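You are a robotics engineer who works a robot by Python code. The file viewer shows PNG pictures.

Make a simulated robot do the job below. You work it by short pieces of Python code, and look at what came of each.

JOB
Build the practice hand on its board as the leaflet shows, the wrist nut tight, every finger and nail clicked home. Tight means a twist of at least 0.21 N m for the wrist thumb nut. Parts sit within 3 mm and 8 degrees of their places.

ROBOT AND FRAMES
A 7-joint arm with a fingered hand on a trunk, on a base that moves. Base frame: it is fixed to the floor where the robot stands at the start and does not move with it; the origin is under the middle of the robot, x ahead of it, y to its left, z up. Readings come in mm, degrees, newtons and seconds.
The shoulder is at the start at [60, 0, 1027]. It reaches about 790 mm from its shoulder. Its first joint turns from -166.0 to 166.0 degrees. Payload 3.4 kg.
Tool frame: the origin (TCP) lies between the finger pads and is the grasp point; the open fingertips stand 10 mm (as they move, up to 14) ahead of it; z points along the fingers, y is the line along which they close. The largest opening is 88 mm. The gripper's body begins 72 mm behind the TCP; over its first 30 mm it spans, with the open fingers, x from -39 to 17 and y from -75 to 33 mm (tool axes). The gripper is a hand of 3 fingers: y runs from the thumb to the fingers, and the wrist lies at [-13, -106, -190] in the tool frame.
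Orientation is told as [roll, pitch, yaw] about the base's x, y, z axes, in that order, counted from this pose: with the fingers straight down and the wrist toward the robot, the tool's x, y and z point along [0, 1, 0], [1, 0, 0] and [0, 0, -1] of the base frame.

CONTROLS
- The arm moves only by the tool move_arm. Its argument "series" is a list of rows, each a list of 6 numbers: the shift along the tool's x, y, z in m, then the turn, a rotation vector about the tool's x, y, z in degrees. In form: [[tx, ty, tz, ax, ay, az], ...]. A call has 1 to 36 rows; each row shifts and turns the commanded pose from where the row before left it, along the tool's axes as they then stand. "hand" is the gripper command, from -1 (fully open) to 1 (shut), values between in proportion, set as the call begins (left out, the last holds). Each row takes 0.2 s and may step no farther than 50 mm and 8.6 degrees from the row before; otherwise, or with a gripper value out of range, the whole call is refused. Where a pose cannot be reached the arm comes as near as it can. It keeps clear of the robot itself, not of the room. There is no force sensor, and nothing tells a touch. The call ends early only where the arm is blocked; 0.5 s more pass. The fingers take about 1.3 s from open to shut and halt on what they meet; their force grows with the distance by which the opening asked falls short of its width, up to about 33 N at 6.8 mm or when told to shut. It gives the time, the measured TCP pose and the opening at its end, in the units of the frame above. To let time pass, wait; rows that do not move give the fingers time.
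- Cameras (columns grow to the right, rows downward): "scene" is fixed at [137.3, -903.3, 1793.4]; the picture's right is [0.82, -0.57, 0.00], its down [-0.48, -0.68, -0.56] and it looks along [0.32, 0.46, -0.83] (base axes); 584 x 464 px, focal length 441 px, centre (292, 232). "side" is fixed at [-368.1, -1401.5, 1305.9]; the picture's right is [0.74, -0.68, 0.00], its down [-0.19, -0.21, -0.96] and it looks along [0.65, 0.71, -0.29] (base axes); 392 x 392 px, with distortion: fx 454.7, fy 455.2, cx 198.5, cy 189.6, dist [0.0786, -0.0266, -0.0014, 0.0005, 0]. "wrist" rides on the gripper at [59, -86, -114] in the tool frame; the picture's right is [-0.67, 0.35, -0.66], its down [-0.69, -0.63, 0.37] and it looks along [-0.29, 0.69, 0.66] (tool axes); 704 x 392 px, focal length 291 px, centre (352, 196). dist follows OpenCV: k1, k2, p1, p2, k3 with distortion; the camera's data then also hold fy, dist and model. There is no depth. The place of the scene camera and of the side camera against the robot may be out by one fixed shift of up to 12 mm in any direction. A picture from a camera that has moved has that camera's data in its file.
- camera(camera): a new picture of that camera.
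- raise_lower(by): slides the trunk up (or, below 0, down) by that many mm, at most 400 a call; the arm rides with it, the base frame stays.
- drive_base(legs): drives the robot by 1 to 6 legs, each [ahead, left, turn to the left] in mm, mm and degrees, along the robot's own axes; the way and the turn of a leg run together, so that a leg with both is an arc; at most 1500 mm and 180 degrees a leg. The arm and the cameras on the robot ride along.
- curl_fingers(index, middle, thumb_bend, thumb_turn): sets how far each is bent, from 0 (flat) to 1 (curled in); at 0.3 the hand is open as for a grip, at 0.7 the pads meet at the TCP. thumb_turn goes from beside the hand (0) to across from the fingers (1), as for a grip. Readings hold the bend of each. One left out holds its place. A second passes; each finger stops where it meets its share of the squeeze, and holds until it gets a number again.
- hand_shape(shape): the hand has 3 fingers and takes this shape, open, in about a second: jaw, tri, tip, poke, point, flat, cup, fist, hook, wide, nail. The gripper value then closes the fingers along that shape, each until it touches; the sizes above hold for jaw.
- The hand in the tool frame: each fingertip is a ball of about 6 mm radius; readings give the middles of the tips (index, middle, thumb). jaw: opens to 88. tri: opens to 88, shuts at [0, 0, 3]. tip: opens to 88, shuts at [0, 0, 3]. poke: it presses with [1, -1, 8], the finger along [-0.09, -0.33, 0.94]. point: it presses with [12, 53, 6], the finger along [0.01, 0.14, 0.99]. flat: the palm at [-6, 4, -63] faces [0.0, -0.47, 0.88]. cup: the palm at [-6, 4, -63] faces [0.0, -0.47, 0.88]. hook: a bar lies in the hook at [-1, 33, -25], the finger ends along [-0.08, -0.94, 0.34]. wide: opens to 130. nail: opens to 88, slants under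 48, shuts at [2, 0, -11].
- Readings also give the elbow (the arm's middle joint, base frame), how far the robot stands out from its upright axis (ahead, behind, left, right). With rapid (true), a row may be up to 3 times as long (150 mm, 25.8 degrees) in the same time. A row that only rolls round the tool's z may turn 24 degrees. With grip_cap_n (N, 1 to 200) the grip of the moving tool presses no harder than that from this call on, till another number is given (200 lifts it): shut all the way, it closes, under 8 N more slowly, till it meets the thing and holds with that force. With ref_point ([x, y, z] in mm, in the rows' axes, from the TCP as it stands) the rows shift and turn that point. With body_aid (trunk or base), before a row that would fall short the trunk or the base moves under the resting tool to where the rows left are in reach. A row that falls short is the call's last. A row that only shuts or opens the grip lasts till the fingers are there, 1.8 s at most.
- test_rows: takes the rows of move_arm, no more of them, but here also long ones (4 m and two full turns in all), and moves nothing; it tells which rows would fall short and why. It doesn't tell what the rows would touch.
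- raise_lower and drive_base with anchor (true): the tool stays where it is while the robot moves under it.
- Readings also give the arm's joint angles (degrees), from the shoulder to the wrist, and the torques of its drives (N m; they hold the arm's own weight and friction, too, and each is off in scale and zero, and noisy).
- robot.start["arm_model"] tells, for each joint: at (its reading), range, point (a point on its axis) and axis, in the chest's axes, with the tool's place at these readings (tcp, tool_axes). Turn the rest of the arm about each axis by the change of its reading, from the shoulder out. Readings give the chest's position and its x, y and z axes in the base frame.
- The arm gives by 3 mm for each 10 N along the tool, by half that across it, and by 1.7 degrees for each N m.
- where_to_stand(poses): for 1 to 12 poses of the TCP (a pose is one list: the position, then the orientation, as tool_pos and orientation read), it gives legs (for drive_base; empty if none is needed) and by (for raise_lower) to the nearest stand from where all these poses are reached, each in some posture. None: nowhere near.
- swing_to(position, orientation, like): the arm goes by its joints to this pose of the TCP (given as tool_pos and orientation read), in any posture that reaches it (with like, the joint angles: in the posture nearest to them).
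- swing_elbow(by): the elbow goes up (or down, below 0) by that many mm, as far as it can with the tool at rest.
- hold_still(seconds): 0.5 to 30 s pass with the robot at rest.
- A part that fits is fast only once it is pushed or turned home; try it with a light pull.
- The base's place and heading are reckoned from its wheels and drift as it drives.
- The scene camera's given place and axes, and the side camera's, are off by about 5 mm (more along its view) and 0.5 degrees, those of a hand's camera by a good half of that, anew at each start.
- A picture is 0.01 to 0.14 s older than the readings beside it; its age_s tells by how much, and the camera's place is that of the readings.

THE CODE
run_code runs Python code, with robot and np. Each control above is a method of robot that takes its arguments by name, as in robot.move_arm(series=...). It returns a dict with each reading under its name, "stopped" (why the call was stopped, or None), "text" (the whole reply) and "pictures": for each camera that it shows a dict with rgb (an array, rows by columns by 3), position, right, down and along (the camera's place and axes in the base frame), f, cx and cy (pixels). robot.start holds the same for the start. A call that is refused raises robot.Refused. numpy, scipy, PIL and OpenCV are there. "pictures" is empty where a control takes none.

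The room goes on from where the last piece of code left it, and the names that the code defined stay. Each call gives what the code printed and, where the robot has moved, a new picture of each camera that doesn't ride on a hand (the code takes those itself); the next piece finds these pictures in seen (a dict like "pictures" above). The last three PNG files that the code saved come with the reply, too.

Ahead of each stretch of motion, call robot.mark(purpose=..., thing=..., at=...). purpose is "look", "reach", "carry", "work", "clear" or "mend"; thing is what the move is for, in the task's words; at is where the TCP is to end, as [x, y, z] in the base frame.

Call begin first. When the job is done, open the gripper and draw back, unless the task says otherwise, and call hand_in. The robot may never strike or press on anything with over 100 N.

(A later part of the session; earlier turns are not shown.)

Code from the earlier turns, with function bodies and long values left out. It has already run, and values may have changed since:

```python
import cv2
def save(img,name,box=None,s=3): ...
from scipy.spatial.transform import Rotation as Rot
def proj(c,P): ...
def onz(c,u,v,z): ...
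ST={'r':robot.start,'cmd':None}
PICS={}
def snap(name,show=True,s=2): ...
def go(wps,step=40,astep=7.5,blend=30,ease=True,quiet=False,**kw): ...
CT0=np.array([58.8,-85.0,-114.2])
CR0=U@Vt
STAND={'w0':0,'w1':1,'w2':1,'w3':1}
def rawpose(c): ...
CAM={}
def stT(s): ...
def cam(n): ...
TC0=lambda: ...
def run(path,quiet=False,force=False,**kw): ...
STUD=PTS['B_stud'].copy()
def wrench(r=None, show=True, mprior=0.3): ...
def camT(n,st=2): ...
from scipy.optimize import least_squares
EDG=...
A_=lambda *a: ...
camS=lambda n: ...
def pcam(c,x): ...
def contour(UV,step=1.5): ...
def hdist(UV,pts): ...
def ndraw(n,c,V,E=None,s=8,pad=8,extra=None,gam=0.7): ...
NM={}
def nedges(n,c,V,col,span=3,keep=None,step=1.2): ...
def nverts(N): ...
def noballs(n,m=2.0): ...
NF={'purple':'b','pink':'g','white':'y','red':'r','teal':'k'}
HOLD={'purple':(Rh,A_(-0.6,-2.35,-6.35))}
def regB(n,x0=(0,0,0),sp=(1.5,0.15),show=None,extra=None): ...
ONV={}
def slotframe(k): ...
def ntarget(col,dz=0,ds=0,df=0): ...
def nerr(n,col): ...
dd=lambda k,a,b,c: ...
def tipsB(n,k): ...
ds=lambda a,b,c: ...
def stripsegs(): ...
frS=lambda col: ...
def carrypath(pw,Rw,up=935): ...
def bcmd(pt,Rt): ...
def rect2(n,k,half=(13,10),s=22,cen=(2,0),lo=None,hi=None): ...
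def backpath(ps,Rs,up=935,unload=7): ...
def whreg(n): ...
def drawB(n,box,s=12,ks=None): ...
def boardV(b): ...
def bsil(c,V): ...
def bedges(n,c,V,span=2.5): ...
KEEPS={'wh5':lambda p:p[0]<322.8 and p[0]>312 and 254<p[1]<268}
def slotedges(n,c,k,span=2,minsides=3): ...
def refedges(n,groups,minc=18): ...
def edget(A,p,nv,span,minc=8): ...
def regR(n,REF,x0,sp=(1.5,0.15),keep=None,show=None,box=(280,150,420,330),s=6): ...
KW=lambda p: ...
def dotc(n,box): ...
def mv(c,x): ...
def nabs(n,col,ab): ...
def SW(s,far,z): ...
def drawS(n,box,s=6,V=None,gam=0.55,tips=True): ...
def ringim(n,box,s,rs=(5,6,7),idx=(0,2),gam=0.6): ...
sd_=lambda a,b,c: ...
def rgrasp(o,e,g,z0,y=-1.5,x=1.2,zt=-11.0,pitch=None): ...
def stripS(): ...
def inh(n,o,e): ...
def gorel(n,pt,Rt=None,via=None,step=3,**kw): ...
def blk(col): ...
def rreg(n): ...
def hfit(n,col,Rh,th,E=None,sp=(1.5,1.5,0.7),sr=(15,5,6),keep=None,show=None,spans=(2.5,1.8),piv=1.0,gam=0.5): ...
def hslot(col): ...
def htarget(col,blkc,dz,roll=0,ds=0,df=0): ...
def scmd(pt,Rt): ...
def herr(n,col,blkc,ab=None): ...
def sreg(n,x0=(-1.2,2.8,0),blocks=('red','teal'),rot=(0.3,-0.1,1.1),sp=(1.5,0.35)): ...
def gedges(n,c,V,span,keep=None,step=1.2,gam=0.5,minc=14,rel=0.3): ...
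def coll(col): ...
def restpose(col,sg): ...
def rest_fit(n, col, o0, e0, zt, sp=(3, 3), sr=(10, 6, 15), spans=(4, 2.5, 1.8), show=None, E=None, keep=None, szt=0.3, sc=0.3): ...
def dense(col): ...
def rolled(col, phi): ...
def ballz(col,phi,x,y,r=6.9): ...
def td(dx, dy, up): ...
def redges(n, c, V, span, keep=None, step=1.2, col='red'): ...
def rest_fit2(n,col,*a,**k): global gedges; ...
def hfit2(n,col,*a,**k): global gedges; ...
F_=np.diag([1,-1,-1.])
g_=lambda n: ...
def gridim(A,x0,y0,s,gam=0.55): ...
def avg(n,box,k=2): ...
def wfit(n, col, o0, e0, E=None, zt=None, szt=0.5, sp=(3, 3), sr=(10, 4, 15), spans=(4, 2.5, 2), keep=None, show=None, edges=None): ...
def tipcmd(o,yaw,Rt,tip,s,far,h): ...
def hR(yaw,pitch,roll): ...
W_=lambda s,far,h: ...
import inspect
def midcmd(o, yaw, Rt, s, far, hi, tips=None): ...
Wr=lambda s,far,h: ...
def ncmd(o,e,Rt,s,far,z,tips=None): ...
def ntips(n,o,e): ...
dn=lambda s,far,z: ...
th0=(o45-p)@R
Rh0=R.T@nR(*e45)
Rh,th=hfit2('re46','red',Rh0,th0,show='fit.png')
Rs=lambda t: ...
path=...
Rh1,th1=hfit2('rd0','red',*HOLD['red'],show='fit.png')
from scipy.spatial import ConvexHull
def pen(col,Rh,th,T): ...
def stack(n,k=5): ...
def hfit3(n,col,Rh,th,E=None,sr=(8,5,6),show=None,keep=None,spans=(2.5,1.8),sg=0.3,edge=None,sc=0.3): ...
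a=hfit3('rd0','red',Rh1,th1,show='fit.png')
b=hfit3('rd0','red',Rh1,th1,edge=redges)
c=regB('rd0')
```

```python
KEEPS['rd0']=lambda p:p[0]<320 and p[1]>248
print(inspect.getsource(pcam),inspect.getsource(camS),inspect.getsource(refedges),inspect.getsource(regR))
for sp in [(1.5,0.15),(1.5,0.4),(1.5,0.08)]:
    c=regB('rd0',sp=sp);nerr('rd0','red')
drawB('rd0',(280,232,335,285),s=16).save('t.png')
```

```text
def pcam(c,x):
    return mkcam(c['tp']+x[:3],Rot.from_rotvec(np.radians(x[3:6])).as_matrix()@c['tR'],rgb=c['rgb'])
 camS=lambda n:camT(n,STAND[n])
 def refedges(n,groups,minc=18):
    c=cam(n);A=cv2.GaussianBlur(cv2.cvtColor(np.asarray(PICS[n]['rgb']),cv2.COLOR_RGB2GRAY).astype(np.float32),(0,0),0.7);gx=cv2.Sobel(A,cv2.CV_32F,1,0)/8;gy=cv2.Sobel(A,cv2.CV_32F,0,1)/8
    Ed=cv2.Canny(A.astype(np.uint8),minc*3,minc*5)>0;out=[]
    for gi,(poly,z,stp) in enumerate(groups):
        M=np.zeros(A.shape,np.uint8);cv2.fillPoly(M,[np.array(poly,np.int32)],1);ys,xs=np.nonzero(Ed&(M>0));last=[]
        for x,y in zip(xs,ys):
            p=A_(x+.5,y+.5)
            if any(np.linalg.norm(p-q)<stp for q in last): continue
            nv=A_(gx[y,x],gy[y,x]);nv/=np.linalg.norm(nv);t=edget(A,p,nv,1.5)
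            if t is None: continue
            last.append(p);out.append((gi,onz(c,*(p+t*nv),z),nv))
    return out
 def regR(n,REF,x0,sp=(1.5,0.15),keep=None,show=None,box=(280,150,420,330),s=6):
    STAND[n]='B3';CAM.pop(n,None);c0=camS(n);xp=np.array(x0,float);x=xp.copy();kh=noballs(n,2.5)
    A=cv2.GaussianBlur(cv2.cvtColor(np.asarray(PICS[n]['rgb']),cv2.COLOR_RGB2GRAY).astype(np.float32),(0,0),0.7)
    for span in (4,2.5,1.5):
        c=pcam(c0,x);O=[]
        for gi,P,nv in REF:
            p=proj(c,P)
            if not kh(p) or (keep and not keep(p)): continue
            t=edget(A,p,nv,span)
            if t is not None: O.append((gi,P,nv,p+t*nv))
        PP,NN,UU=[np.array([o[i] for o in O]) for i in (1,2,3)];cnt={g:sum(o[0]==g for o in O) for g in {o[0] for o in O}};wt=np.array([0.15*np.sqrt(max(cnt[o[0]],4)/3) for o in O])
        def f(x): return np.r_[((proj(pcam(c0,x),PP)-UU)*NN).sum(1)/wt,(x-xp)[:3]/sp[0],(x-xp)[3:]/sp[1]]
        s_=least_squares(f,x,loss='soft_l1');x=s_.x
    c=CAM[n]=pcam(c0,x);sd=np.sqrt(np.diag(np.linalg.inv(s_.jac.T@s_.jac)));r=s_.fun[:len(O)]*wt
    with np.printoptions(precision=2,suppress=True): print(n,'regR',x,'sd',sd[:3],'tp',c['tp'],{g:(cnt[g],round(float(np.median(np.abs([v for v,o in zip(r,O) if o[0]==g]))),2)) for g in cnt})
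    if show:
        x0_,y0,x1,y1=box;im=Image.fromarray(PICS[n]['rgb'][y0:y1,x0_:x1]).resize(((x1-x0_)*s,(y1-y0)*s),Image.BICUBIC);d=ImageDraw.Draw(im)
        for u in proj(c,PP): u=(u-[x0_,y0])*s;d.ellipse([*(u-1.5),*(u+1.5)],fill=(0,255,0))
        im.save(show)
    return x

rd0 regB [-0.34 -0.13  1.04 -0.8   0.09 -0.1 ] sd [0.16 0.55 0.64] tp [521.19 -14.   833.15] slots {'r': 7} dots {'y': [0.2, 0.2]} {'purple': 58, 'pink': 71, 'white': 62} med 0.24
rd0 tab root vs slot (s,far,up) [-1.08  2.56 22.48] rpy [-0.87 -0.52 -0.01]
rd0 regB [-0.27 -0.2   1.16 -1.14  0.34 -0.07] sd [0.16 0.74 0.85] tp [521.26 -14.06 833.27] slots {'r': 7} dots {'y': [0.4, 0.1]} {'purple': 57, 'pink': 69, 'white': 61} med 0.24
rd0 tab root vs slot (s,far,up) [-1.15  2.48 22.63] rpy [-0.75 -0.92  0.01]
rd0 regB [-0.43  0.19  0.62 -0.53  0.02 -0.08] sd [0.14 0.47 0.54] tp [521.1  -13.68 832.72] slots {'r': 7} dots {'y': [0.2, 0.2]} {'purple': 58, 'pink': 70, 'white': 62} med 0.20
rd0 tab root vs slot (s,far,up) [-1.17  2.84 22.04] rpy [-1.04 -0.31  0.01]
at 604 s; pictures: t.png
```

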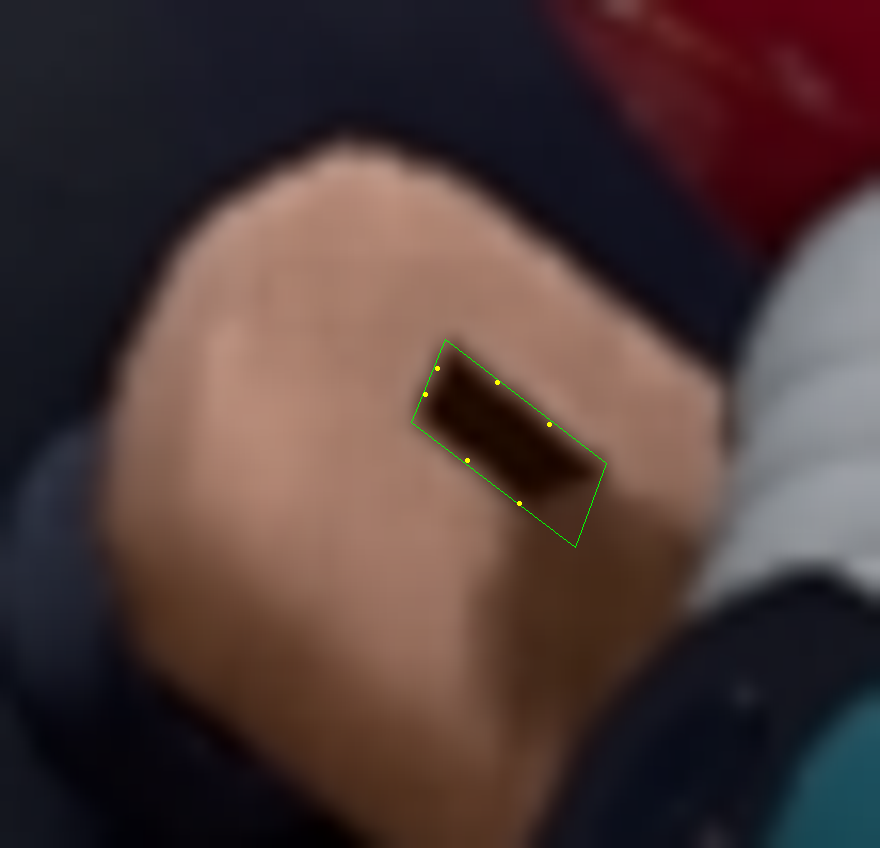

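```python
for n in PICS:
    if n[:2] in('pu','pk','wh','rd') and n in CAM and STAND.get(n)=='B3':
        c0=camS(n);c=CAM[n]
        with np.printoptions(precision=2,suppress=True): print(n,c['tp'].round(1),c['tp']-c0['tp'],np.degrees(Rot.from_matrix(c['tR']@c0['tR'].T).as_rotvec()))
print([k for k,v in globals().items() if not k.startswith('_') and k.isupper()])
```

```text
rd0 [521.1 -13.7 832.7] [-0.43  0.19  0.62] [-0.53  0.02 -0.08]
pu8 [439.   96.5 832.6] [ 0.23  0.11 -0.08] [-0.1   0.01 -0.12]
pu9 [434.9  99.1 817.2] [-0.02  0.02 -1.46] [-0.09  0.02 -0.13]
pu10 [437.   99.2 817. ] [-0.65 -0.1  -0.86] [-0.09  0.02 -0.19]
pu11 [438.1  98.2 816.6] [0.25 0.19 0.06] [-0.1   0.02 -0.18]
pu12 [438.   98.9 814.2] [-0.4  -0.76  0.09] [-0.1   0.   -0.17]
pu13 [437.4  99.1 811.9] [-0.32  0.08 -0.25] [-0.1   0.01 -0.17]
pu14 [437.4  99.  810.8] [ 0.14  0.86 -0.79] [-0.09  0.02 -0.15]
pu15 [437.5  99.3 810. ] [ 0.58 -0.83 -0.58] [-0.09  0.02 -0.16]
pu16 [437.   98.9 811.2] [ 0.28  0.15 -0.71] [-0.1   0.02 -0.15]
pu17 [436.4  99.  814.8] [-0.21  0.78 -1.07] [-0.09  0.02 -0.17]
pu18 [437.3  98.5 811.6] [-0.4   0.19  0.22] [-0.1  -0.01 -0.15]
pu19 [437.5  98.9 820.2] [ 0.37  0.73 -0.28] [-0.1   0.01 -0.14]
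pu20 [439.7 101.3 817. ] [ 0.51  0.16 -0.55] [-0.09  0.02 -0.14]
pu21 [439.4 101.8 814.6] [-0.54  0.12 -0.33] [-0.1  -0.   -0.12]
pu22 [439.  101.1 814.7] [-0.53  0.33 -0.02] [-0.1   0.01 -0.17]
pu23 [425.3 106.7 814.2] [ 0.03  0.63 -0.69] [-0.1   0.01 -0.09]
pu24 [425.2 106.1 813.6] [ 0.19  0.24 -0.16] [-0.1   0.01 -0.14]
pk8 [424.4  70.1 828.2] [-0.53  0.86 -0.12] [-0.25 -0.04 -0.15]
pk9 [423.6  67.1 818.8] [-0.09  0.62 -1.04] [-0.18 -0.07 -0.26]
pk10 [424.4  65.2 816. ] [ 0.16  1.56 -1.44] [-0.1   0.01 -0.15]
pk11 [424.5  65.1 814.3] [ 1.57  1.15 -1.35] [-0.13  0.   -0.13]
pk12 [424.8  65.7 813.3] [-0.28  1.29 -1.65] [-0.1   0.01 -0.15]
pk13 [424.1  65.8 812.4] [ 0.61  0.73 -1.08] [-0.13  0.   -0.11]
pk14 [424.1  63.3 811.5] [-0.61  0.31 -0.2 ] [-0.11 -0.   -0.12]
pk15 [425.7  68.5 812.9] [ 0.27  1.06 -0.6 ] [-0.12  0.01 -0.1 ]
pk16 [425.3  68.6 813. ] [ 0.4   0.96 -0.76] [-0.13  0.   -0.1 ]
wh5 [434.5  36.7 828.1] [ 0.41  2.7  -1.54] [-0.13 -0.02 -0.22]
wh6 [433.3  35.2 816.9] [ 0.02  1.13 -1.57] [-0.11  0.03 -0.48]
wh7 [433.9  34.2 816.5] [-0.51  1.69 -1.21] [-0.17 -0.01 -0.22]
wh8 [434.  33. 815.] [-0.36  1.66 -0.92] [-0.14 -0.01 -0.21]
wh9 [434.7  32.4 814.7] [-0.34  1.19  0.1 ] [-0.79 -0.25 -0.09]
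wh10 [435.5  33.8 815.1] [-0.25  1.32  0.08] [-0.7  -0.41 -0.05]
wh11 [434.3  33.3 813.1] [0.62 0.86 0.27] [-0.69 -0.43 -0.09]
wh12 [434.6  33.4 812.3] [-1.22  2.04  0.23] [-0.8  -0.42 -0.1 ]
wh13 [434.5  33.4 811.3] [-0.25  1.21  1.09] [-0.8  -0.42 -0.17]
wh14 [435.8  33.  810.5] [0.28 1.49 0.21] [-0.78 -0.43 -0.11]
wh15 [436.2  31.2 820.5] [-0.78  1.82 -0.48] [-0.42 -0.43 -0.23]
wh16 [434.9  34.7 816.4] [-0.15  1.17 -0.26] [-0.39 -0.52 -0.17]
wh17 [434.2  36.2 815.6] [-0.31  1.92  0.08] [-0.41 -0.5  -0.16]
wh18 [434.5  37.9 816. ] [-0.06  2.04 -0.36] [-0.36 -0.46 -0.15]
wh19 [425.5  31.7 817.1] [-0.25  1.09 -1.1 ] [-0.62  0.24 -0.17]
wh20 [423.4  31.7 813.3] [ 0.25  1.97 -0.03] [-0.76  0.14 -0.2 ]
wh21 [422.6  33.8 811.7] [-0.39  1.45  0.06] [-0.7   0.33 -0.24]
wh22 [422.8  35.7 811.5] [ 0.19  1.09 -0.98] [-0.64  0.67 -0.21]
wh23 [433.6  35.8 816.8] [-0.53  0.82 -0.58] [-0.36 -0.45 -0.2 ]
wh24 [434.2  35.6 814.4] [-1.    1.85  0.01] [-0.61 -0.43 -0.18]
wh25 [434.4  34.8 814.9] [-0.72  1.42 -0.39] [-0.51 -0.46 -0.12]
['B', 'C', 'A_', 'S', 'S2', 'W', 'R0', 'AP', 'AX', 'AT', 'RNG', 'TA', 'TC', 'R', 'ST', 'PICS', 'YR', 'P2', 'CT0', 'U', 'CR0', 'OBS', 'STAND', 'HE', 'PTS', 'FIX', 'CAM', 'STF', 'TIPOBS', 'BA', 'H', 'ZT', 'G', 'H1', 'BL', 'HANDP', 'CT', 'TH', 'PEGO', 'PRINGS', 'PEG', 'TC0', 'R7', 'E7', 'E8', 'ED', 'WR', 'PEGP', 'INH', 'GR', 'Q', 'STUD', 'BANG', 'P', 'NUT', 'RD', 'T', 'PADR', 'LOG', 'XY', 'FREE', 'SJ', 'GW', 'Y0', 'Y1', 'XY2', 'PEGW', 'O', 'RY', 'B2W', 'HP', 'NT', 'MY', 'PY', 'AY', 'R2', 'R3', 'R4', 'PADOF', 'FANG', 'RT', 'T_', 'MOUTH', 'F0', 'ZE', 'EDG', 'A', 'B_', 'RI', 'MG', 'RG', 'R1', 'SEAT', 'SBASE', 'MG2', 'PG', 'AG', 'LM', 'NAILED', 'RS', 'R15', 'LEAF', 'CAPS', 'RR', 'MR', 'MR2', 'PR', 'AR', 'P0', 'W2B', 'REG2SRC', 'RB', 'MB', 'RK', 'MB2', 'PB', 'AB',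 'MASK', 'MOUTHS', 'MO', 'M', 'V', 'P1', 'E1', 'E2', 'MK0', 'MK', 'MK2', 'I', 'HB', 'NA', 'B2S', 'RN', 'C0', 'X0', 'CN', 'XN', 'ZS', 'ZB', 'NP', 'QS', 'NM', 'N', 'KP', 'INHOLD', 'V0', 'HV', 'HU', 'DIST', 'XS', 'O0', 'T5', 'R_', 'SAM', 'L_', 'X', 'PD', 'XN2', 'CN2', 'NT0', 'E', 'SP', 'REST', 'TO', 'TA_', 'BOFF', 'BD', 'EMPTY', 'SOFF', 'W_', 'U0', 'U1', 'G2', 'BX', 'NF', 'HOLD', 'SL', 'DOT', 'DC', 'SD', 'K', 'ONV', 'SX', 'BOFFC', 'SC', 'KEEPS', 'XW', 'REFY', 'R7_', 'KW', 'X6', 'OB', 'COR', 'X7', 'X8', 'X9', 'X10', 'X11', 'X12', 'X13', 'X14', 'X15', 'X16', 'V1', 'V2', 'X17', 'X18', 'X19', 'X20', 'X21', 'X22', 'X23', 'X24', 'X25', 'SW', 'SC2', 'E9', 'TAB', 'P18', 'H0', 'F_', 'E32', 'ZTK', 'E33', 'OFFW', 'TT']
at 604 s; pictures: none, as the robot has not moved
```

```python
Rav=Rot.from_matrix([a[0],b[0]]).mean().as_matrix();HOLD['red']=(Rav,0.5*(a[1]+b[1]))
c=regB('rd0',sp=(1.5,0.08));e=nerr('rd0','red')
XR=np.r_[c['tp']-camS('rd0')['tp'],np.degrees(Rot.from_matrix(c['tR']@camS('rd0')['tR'].T).as_rotvec())]
bx=lambda a,b,c,d:[(a,b),(c,b),(c,d),(a,d)]
REFR=refedges('rd0',[([(283,250),(298,237),(321,250),(321,256),(300,244),(291,256),(291,270),(283,270)],815.5,1.5),(bx(304,251,316,264),818.7,1.2),(bx(295,103,325,141),820.5,2),(bx(323,96,345,130),820.5,2),(bx(354,117,372,145),820,2),(bx(350,191,357,203),823,1.2)])
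print({g:sum(o[0]==g for o in REFR) for g in range(6)})
def corr(n,col,up,s=-0.2,far=0.1,rot=True):
    # command that takes the tab root from where picture n saw it to (s,far,up)
    c=cam(n);pt,Rt=ntarget(col,up,s,far);Q=stT('B3')[0].T;p,R=ST['cmd']
    if not rot:
        Rh,th=HOLD[col];so,sR=slotframe(NF[col]);return p+Q@(so+sR@[s,-far,up]-(c['tp']+c['tR']@th)),R
    return p+Q@(pt-c['tp']),Q@Rt@c['tR'].T@Q.T@R
p1,R1=corr('rd0','red',8.5);print(p1,Rot.from_matrix(R1@F_.T).as_euler('ZYX',degrees=True))
go([(p1+[0,0,4],R1),(p1,R1)],step=5,blend=3)
c=snap('rd1',show=False);stack('rd1',2);print(c['tips'])
X1=regR('rd1',REFR,XR,sp=(1.5,0.08),show='t.png',box=(270,80,400,290),s=5);nerr('rd1','red')
a1=hfit3('rd1','red',*HOLD['red'],show='fit.png');b1=hfit3('rd1','red',*HOLD['red'],edge=redges)
```

```text
rd0 regB [-0.43  0.19  0.62 -0.53  0.02 -0.08] sd [0.14 0.47 0.54] tp [521.1  -13.68 832.72] slots {'r': 7} dots {'y': [0.2, 0.2]} {'purple': 58, 'pink': 70, 'white': 62} med 0.20
rd0 tab root vs slot (s,far,up) [-1.    2.94 21.7 ] rpy [-2.59 -0.73 -0.94]
{0: 34, 1: 19, 2: 101, 3: 69, 4: 70, 5: 10}
[525.3 -27.6 816.9] [-149.8    1.9   -4.8]
t 605.3 pos [524.4, -25.0, 816.8] ori [-2.1, -4.7, 120.6] w 11.5 stop None | cmd [525.3 -27.6 816.9] [ -1.9  -4.8 120.4]
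   q [-12.0, 71.1, 52.1, 60.8, -8.2, 54.0, -83.8] tq [-0.22, -12.67, 4.12, -3.21, 0.34, -0.08, 0.0] chest [115.2, -450.9, 1022.8]
[[  2.6  10.8 -11. ]
 [ -7.2  -3.5 -43.7]
 [  2.1 -13.7 -12. ]]
rd1 regR [-0.44 -1.11  2.26 -0.55  0.08 -0.07] sd [0.09 0.27 0.27] tp [523.12 -16.54 820.04] {0: (19, 0.08), 1: (1, 0.6), 2: (99, 0.33), 3: (67, 0.23), 4: (56, 0.34), 5: (2, 0.31)}
rd1 tab root vs slot (s,far,up) [-0.8  -0.25  9.09] rpy [0.06 0.09 0.05]
rd1 N 69 rms 0.38 origin [ 1.97 -1.67 -8.59] rpy [4.7  0.41 3.96] grow 0.16 sd [0.26 0.29 0.45 1.97 1.29 1.94 0.27] tips [[-0.3, -12.2, 3.4], [0.9, 12.2, 2.4]] [1.5 2. ] tab end [ 1.92 -2.   -4.6 ]
rd1 N 72 rms 1.02 origin [ 2.34 -1.75 -9.01] rpy [ 5.69 -0.22  5.4 ] grow 0.90 sd [0.32 0.3  0.46 3.03 2.19 2.76 0.47] tips [[-0.9, -12.3, 3.2], [0.9, 12.2, 1.8]] [1.6 2.3] tab end [ 2.31 -2.14 -5.03]
at 605 s; pictures: scene, side, t.png, fit.png
```

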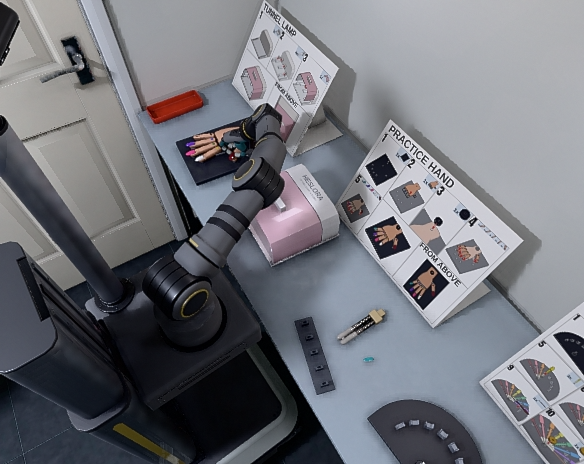

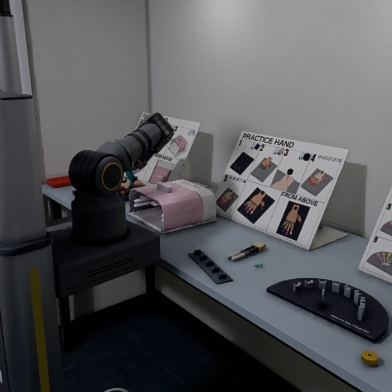

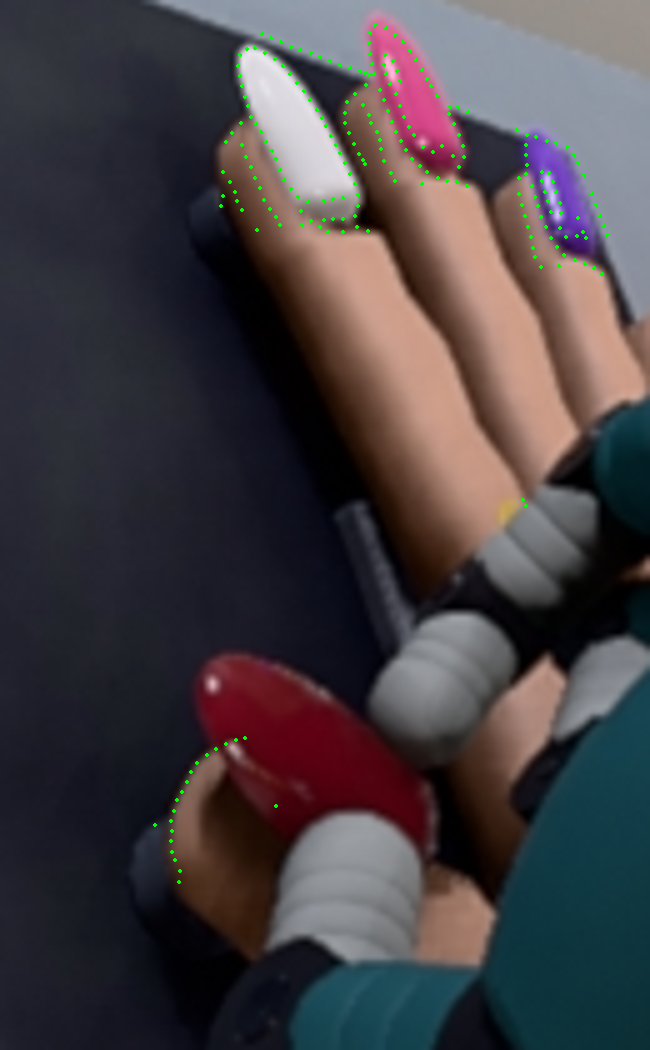

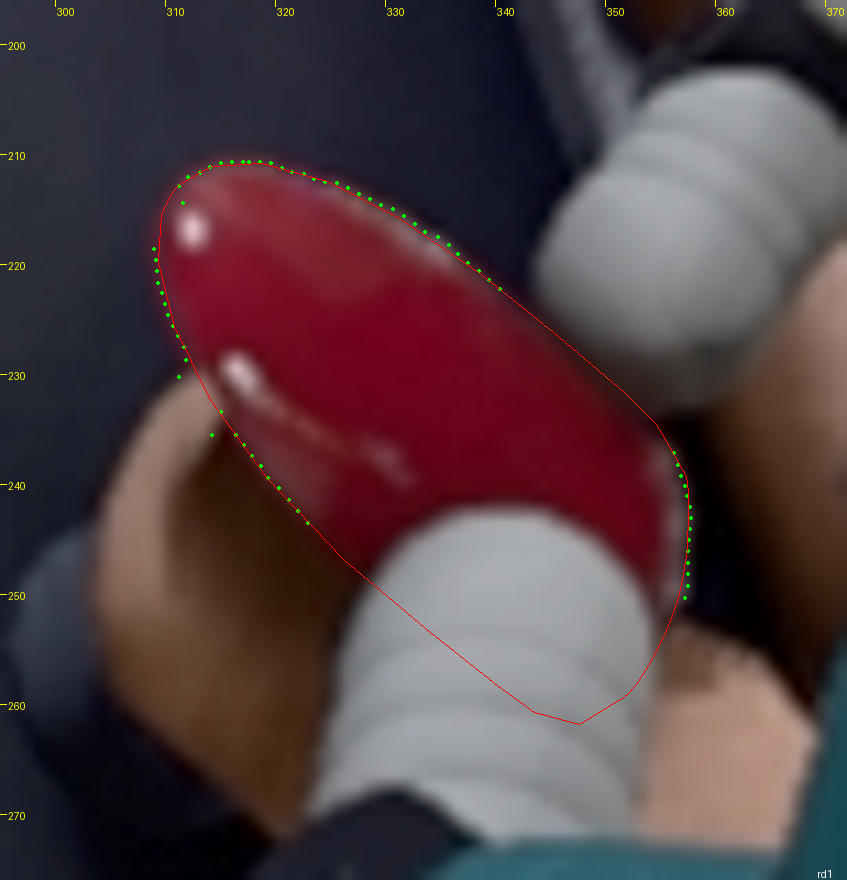

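```python
for k in ['ZT','BL','BANG','COR','NUT','STUD','BD','EDG','LM','HANDP']:
    print(k,str(globals()[k])[:400])
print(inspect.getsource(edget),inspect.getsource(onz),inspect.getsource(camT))
save(PICS['rd1']['rgb'],'t.png',None,2)
for n in ['rd0','rd1']:
    c=PICS[n];Rc=np.array([c['right'],c['down'],c['along']]).T; U,_,Vt=np.linalg.svd(Rc); Rc=U@Vt;R2=Rc@CR0.T
    print(n,c['tp'],c['position']-R2@CT0,camS(n)['tp'],rawpose(c)[0])
```

```text
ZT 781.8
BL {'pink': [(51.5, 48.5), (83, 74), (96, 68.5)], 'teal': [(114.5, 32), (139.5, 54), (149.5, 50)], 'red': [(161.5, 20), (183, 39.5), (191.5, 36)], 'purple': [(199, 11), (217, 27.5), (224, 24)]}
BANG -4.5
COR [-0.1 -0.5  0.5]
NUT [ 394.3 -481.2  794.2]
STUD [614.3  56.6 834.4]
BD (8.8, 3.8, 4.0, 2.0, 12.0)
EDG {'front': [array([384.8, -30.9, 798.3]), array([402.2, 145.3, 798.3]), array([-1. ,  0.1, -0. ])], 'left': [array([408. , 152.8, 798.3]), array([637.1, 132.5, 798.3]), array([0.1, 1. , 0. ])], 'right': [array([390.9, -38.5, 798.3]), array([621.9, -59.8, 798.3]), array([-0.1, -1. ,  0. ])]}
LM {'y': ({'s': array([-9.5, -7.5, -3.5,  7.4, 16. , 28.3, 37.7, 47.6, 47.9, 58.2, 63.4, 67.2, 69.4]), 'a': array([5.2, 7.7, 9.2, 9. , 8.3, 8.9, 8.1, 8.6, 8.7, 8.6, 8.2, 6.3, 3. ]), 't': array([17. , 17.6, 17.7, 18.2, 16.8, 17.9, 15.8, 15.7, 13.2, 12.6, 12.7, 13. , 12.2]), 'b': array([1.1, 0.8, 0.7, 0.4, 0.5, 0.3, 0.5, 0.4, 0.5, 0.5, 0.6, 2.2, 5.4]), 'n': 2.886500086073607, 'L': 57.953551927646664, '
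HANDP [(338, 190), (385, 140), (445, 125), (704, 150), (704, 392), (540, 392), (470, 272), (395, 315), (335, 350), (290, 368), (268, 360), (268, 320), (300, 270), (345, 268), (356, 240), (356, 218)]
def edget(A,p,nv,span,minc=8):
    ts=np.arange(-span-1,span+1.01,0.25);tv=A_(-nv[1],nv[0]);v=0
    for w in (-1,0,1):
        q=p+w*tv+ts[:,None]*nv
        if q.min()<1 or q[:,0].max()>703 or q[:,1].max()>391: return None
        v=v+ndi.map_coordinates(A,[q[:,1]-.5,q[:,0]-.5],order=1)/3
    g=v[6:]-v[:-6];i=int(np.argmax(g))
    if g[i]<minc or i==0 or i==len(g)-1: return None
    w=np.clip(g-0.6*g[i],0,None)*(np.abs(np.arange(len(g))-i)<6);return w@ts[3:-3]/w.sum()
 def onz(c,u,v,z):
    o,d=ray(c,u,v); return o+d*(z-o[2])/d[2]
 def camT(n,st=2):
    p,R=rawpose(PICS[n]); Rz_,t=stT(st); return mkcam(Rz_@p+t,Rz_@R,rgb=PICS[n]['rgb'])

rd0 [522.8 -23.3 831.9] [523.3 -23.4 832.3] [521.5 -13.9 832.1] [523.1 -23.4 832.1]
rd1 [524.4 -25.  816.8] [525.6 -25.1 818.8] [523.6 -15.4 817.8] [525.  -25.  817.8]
at 605 s; pictures: t.png
```

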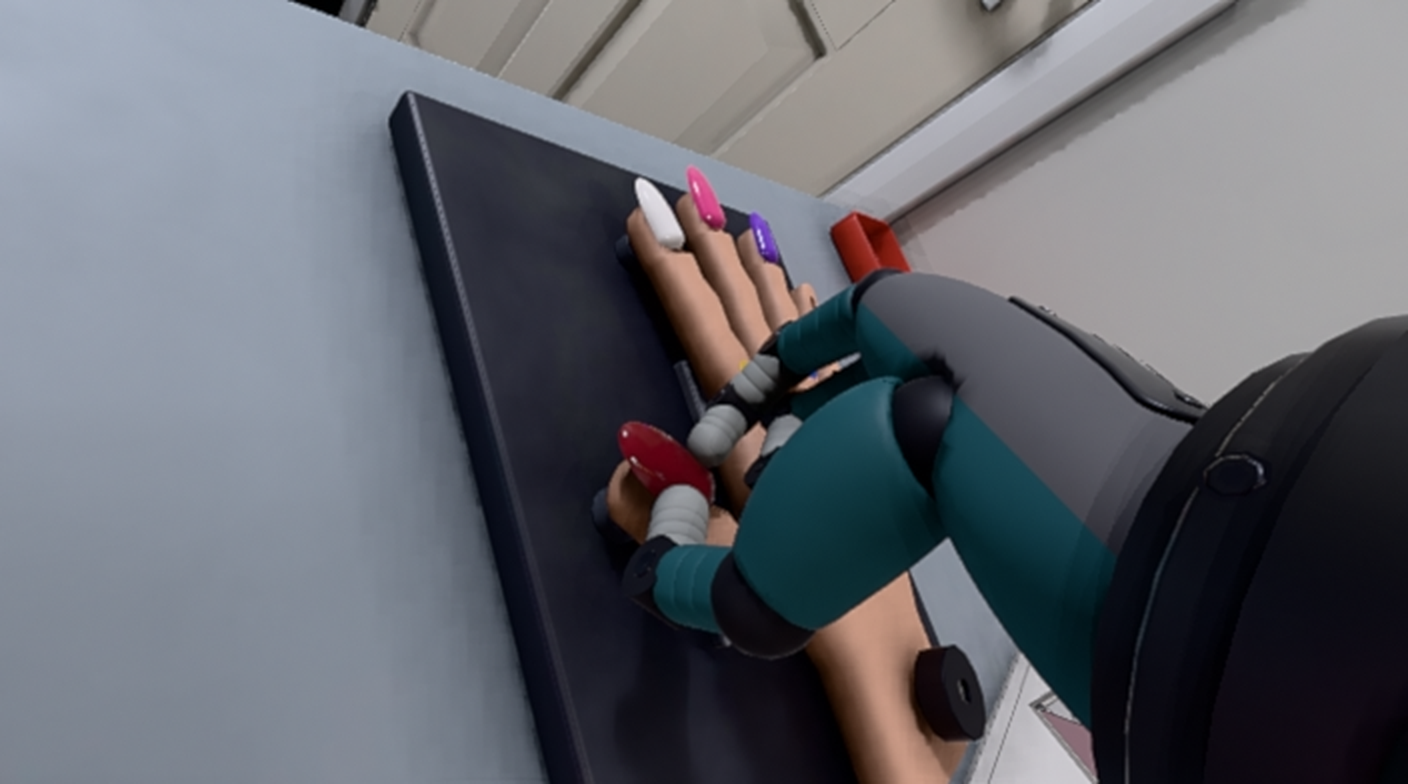

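```python
def strip_poly(a,b,w):
    a,b=np.array(a,float),np.array(b,float);d=(b-a)/np.linalg.norm(b-a);n=A_(-d[1],d[0])*w;return [tuple(a+n),tuple(b+n),tuple(b-n),tuple(a-n)]
c=cam('rd0')
G=[([(283,250),(298,237),(321,250),(321,256),(300,244),(291,256),(291,270),(283,270)],815.5,1.5),
   (strip_poly((192,70),(294,103),3),798.3,4),(strip_poly((178,90),(268,388),3),783,6),(strip_poly((60,5),(380,104),3),781.5,8),(bx(440,324,478,376),828,2)]
REFR=refedges('rd0',G,minc=12)
for gi,col in enumerate(['white','pink','purple']):
    ct,nr=contour(proj(c,ONV[col]),2.0);A=cv2.GaussianBlur(cv2.cvtColor(PICS['rd0']['rgb'],cv2.COLOR_RGB2GRAY).astype(np.float32),(0,0),0.7)
    for p,d in zip(ct,nr):
        for sg in (1,-1):
            t=edget(A,p,sg*d,1.0,minc=14)
            if t is not None and abs(t)<0.9: REFR.append((5+gi,onz(c,*(p+t*sg*d),820),sg*d));break
print({g:sum(o[0]==g for o in REFR) for g in range(8)})
X1=regR('rd1',REFR,XR,sp=(1.5,0.08),show='t.png',box=(150,0,500,392),s=3);nerr('rd1','red')
for n in ['rd0','rd1']:
    c=cam(n)
    for k in ['front','right']:
        A=cv2.GaussianBlur(cv2.cvtColor(PICS[n]['rgb'],cv2.COLOR_RGB2GRAY).astype(np.float32),(0,0),0.5);P=np.linspace(EDG[k][0],EDG[k][1],9)[1:-1];U=proj(c,P);d=U[-1]-U[0];d/=np.linalg.norm(d);nv=A_(-d[1],d[0])
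        if (proj(c,P[3]+EDG[k][2])-U[3])@nv<0: nv=-nv
        print(n,k,[None if t is None else round(t,1) for t in [edget(A,u,nv,4) for u in U]],[None if t is None else round(-t,1) for t in [edget(A,u,-nv,4) for u in U]])
    print('stud',proj(c,STUD))
```

```text
{0: 34, 1: 26, 2: 10, 3: 33, 4: 110, 5: 38, 6: 20, 7: 25}
rd1 regR [-0.53 -0.78  1.99 -0.48 -0.03 -0.08] sd [0.07 0.13 0.15] tp [523.02 -16.21 819.77] {0: (19, 0.08), 1: (26, 0.07), 2: (10, 0.14), 3: (21, 0.09), 5: (38, 0.18), 6: (20, 0.19), 7: (16, 0.13)}
rd1 tab root vs slot (s,far,up) [-0.91  0.07  8.81] rpy [0.07 0.22 0.05]
rd0 front [np.float64(0.5), np.float64(0.3), np.float64(0.2), np.float64(0.1), np.float64(-0.1), np.float64(3.5), np.float64(-0.1)] [None, None, None, np.float64(-3.0), None, None, None]
rd0 right [None, None, None, None, None, None, None] [np.float64(-1.9), np.float64(-2.0), np.float64(-2.2), np.float64(-2.3), np.float64(-2.6), np.float64(-2.8), None]
stud [461.8 348.4]
rd1 front [np.float64(0.5), np.float64(0.4), np.float64(0.2), np.float64(0.6), np.float64(0.1), None, np.float64(0.0)] [None, None, None, np.float64(-1.9), None, None, None]
rd1 right [None, None, None, None, None, None, None] [np.float64(-2.0), np.float64(-2.2), np.float64(-2.5), np.float64(-2.8), np.float64(-3.1), np.float64(-3.5), None]
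stud [477.8 345.4]
at 605 s; pictures: t.png
```

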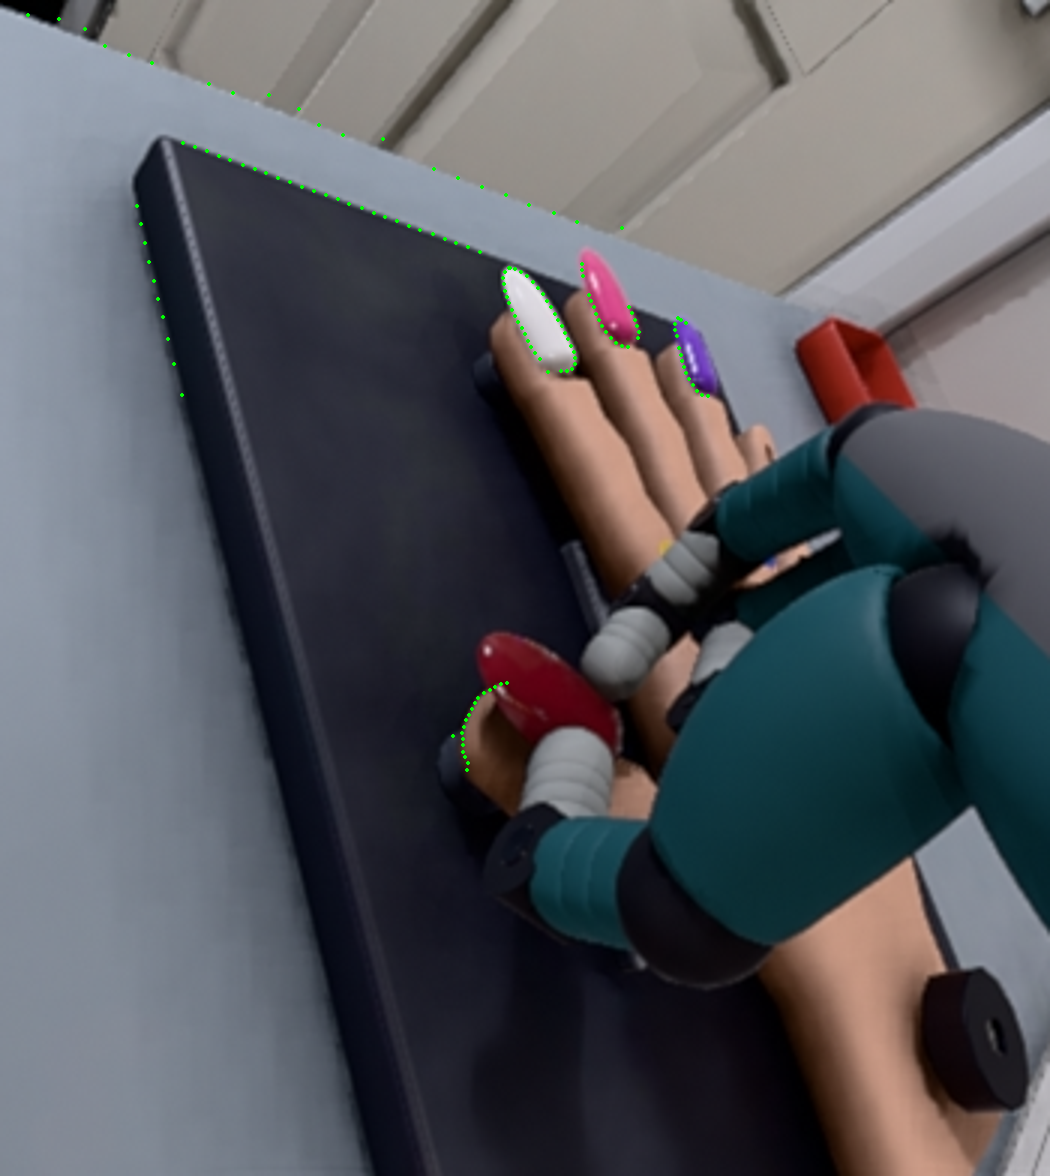

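```python
def look(n,x0,col='red',fit=True):
    c=snap(n,show=False);stack(n,2);print('   tips',c['tips'][[0,2]].tolist())
    x=regR(n,REFR,x0,sp=(1.5,0.08));nerr(n,col)
    if fit:
        a=hfit3(n,col,*HOLD[col],show='fit.png');nabs(n,col,a)
    return x
p1,R1=corr('rd1','red',5.8,s=0.1,far=-0.2,rot=False)
p0=ST['cmd'][0];run([(p1+[0,0,1.5],R1),(p1,R1)])
X2=look('rd2',X1);wrench()
```

```text
t 606.1 pos [522.4, -27.3, 814.1] ori [-2.1, -4.7, 120.6] w 11.6 stop None | cmd [524.7 -28.4 813.9] [ -1.9  -4.8 120.4]
   q [-11.8, 71.3, 52.0, 61.4, -8.3, 53.5, -84.0] tq [0.0, -12.81, 4.21, -3.11, 0.38, -0.07, 0.0] chest [115.2, -451.0, 1022.8]
   tips [[2.6, 10.8, -11.0], [2.1, -13.7, -12.0]]
rd2 regR [-0.04  0.36  1.52 -0.42 -0.06 -0.08] sd [0.13 0.25 0.2 ] tp [521.98 -16.66 815.74] {0: (9, 0.41), 1: (26, 0.06), 2: (10, 0.72), 3: (19, 0.21), 5: (37, 0.21), 6: (19, 0.2), 7: (15, 0.17)}
rd2 tab root vs slot (s,far,up) [0.19 0.34 4.78] rpy [0.05 0.25 0.02]
rd2 N 65 rms 0.59 origin [ 2.05 -1.46 -8.13] rpy [1.02 0.48 3.85] grow -0.16 sd [0.34 0.33 0.59 2.46 1.43 2.14 0.27] tips [[-0.3, -12.2, 3.1], [0.8, 12.3, 3.7]] [1.7 1.3] tab end [ 2.01 -1.53 -4.13]
    rd2 fit vs slot (s,far,up) [-0.25  0.61  4.98] rpy [-3.21  2.69  0.01]
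   F [ 0.1 -0.2  0.2] Mz -0.04 +- 0.07 resid [ 0.41 -0.36  0.11  0.37 -0.   -0.06  0.01]
at 606 s; pictures: scene, side, fit.png
```

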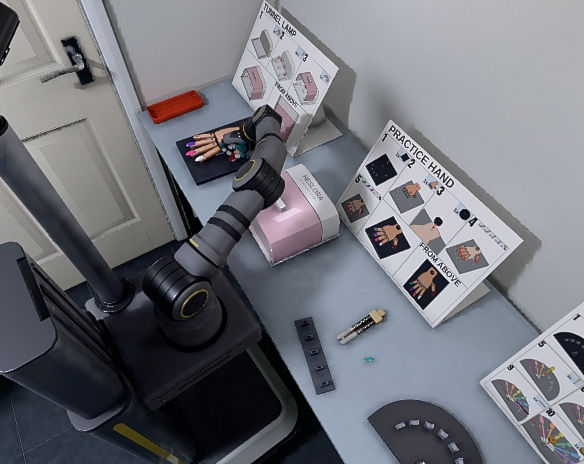

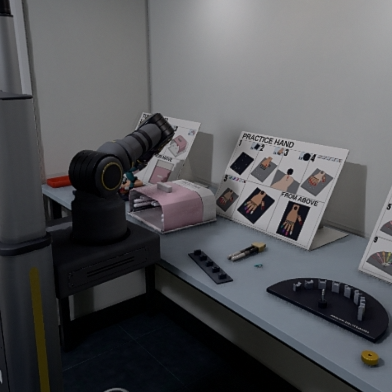

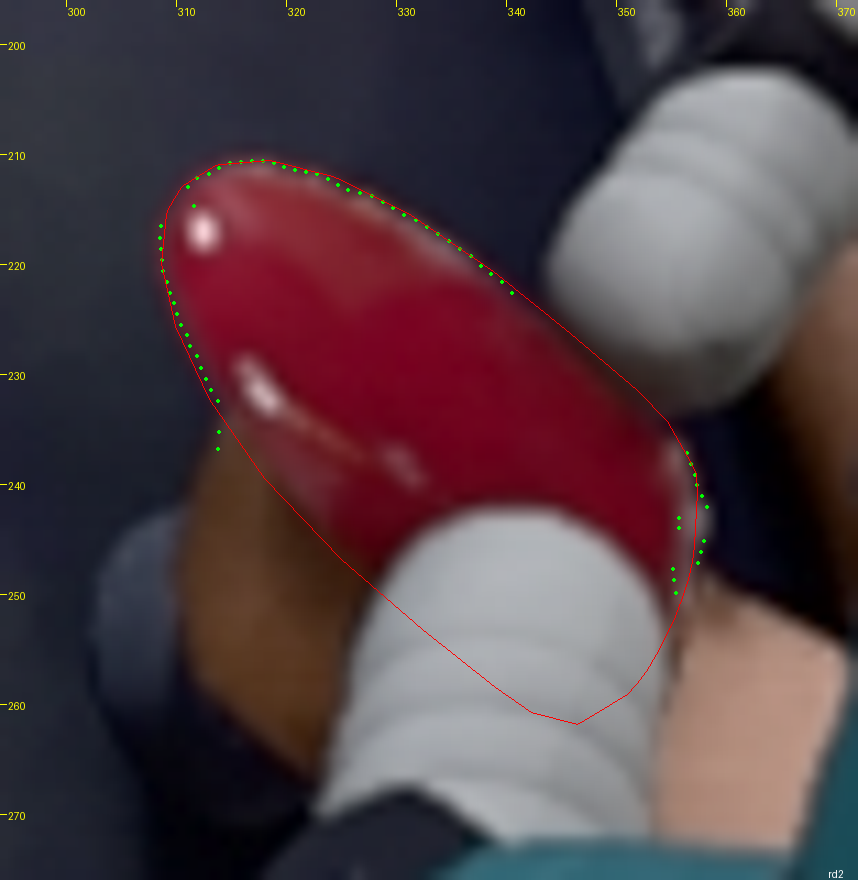

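```python
p0,R1=ST['cmd'];run([(p0+dd('r',0,-0.5,-0.4),R1),(p0+dd('r',0,-0.5,-1.3),R1)])
REFR=[o for o in REFR if o[0] not in (2,)]
X3=look('rd3',X2);wrench()
def hshift(a,b,box=(305,207,345,240)):
    x0,y0,x1,y1=box;f=lambda n:cv2.GaussianBlur((lambda A:(A[...,0]-A[...,2]*0.5).astype(np.float32))(PICS[n]['rgb'].astype(float)),(0,0),0.8)[y0:y1,x0:x1]
    W=np.eye(2,3,dtype=np.float32);cc,W=cv2.findTransformECC(f(a),f(b),W,cv2.MOTION_TRANSLATION);print('nail shift px',a,b,W[:,2].round(2),round(cc,3))
hshift('rd1','rd2',(305,207,340,228));hshift('rd2','rd3',(305,207,340,228))
```

```text
t 606.7 pos [523.5, -27.1, 814.0] ori [-2.1, -4.7, 120.6] w 11.6 stop None | cmd [524.9 -28.8 812.6] [ -1.9  -4.8 120.4]
   q [-11.7, 71.3, 52.0, 61.5, -8.3, 53.4, -84.1] tq [0.31, -12.0, 3.96, -3.25, 0.28, -0.16, -0.07] chest [115.1, -451.0, 1022.8]
   tips [[2.6, 10.8, -11.0], [2.1, -13.7, -12.0]]
rd3 regR [-1.09  1.26  0.49 -0.42 -0.    0.01] sd [0.13 0.26 0.25] tp [521.29 -16.21 814.39] {0: (10, 0.17), 1: (26, 0.05), 3: (19, 0.25), 5: (37, 0.46), 6: (19, 0.17), 7: (15, 0.25)}
rd3 tab root vs slot (s,far,up) [0.46 1.11 3.43] rpy [0.04 0.21 0.1 ]
rd3 N 65 rms 0.42 origin [ 2.01 -1.62 -8.58] rpy [3.72 0.97 3.36] grow 0.02 sd [0.29 0.29 0.5  2.11 1.33 2.02 0.25] tips [[-0.2, -12.2, 3.2], [0.7, 12.3, 2.6]] [1.6 1.9] tab end [ 1.93 -1.87 -4.58]
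    rd3 fit vs slot (s,far,up) [0.01 1.19 4.06] rpy [-0.54  3.09 -0.43]
   F [ 0.7  0.  -0.9] Mz 0.02 +- 0.07 resid [ 0.72  0.46 -0.14  0.23 -0.1  -0.15 -0.06]
nail shift px rd1 rd2 [-0.3  0.1] 0.999
nail shift px rd2 rd3 [ 0.3 -0.2] 0.998
at 607 s; pictures: scene, side, fit.png
```

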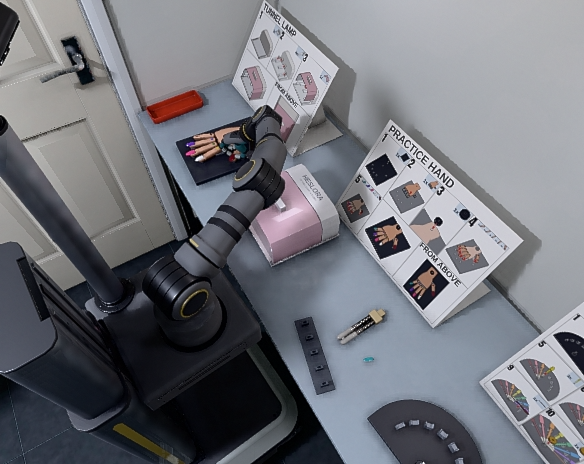

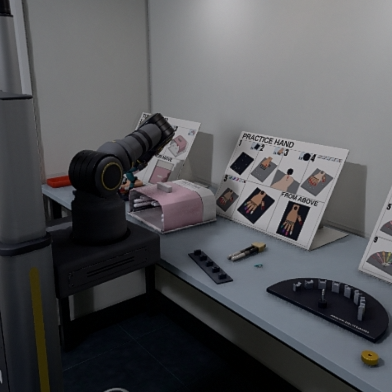

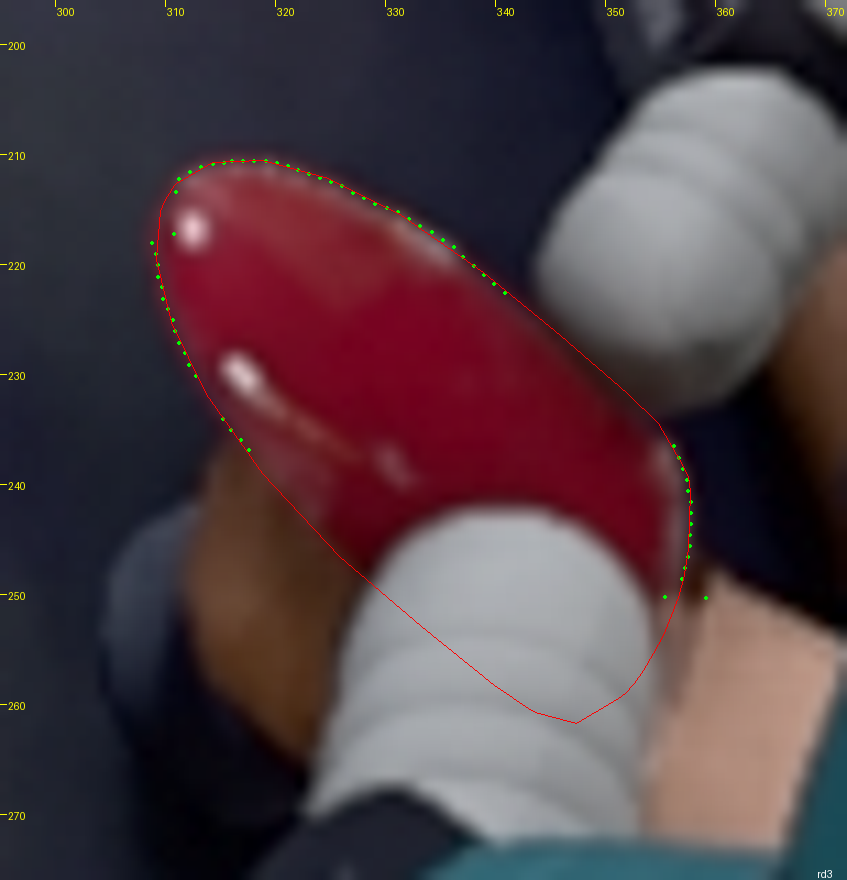

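```python
def regQ(n,REF,x0,sp=(1.5,0.1),show=None,box=(150,0,510,392),s=3):
    global noballs
    nb=noballs;noballs=lambda n,m:(lambda p:True)
    try: return regR(n,REF,x0,sp=sp,show=show,box=box,s=s)
    finally: noballs=nb
def nailrefs(n,cols,g0=10):
    c=cam(n);A=cv2.GaussianBlur(cv2.cvtColor(PICS[n]['rgb'],cv2.COLOR_RGB2GRAY).astype(np.float32),(0,0),0.7);out=[]
    for gi,col in enumerate(cols):
        ct,nr=contour(proj(c,ONV[col]),2.0)
        for p,d in zip(ct,nr):
            for sg in (1,-1):
                t=edget(A,p,sg*d,1.2,minc=14)
                if t is not None and abs(t)<1.1: out.append((g0+gi,onz(c,*(p+t*sg*d),820),sg*d));break
    return out
# rd0 -> rd1 again with the rim line and the nut
G0=[([(283,250),(298,237),(321,250),(321,256),(300,244),(291,256),(291,270),(283,270)],815.5,1.5),
   (strip_poly((192,70),(294,103),3),798.3,4),(strip_poly((188,80),(277,388),4),797.8,4),(strip_poly((60,5),(380,104),2),781.5,8),(bx(438,324,480,376),830,2),(strip_poly((390,332),(416,388),4),812,3),(strip_poly((296,136),(330,190),4),812,4)]
REF0=refedges('rd0',G0,minc=8)+nailrefs('rd0',['white','pink','purple'])
for n,x in [('rd1',X1),('rd2',X2),('rd3',X3)]:
    regQ(n,REF0,x,show='t.png');nerr(n,'red')
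```

```text
rd1 regR [-0.45 -0.83  1.78 -0.52  0.09 -0.07] sd [0.06 0.07 0.09] tp [523.1  -16.26 819.56] {0: (18, 0.11), 1: (26, 0.1), 2: (118, 0.15), 3: (23, 0.15), 4: (108, 0.88), 5: (31, 0.46), 6: (15, 0.29), 10: (38, 0.18), 11: (19, 0.24), 12: (15, 0.2)}
rd1 tab root vs slot (s,far,up) [-0.96 -0.02  8.61] rpy [0.03 0.1  0.06]
rd2 regR [ 0.37 -0.31  1.44 -0.41  0.12 -0.06] sd [0.07 0.08 0.1 ] tp [522.4  -17.32 815.67] {0: (9, 0.29), 1: (26, 0.05), 2: (118, 0.23), 3: (20, 0.2), 4: (95, 1.01), 5: (26, 0.75), 6: (15, 0.47), 10: (37, 0.29), 11: (19, 0.33), 12: (16, 0.21)}
rd2 tab root vs slot (s,far,up) [ 0.25 -0.46  4.71] rpy [-0.06  0.12  0.03]
rd3 regR [-0.15 -0.35  0.89 -0.45  0.21  0.06] sd [0.07 0.08 0.1 ] tp [522.24 -17.82 814.79] {0: (7, 0.27), 1: (26, 0.08), 2: (118, 0.24), 3: (18, 0.33), 4: (92, 1.01), 5: (24, 0.82), 6: (14, 0.21), 10: (37, 0.21), 11: (19, 0.26), 12: (16, 0.3)}
rd3 tab root vs slot (s,far,up) [ 0.66 -0.76  3.84] rpy [-0.06  0.03  0.15]
at 607 s; pictures: t.png
```

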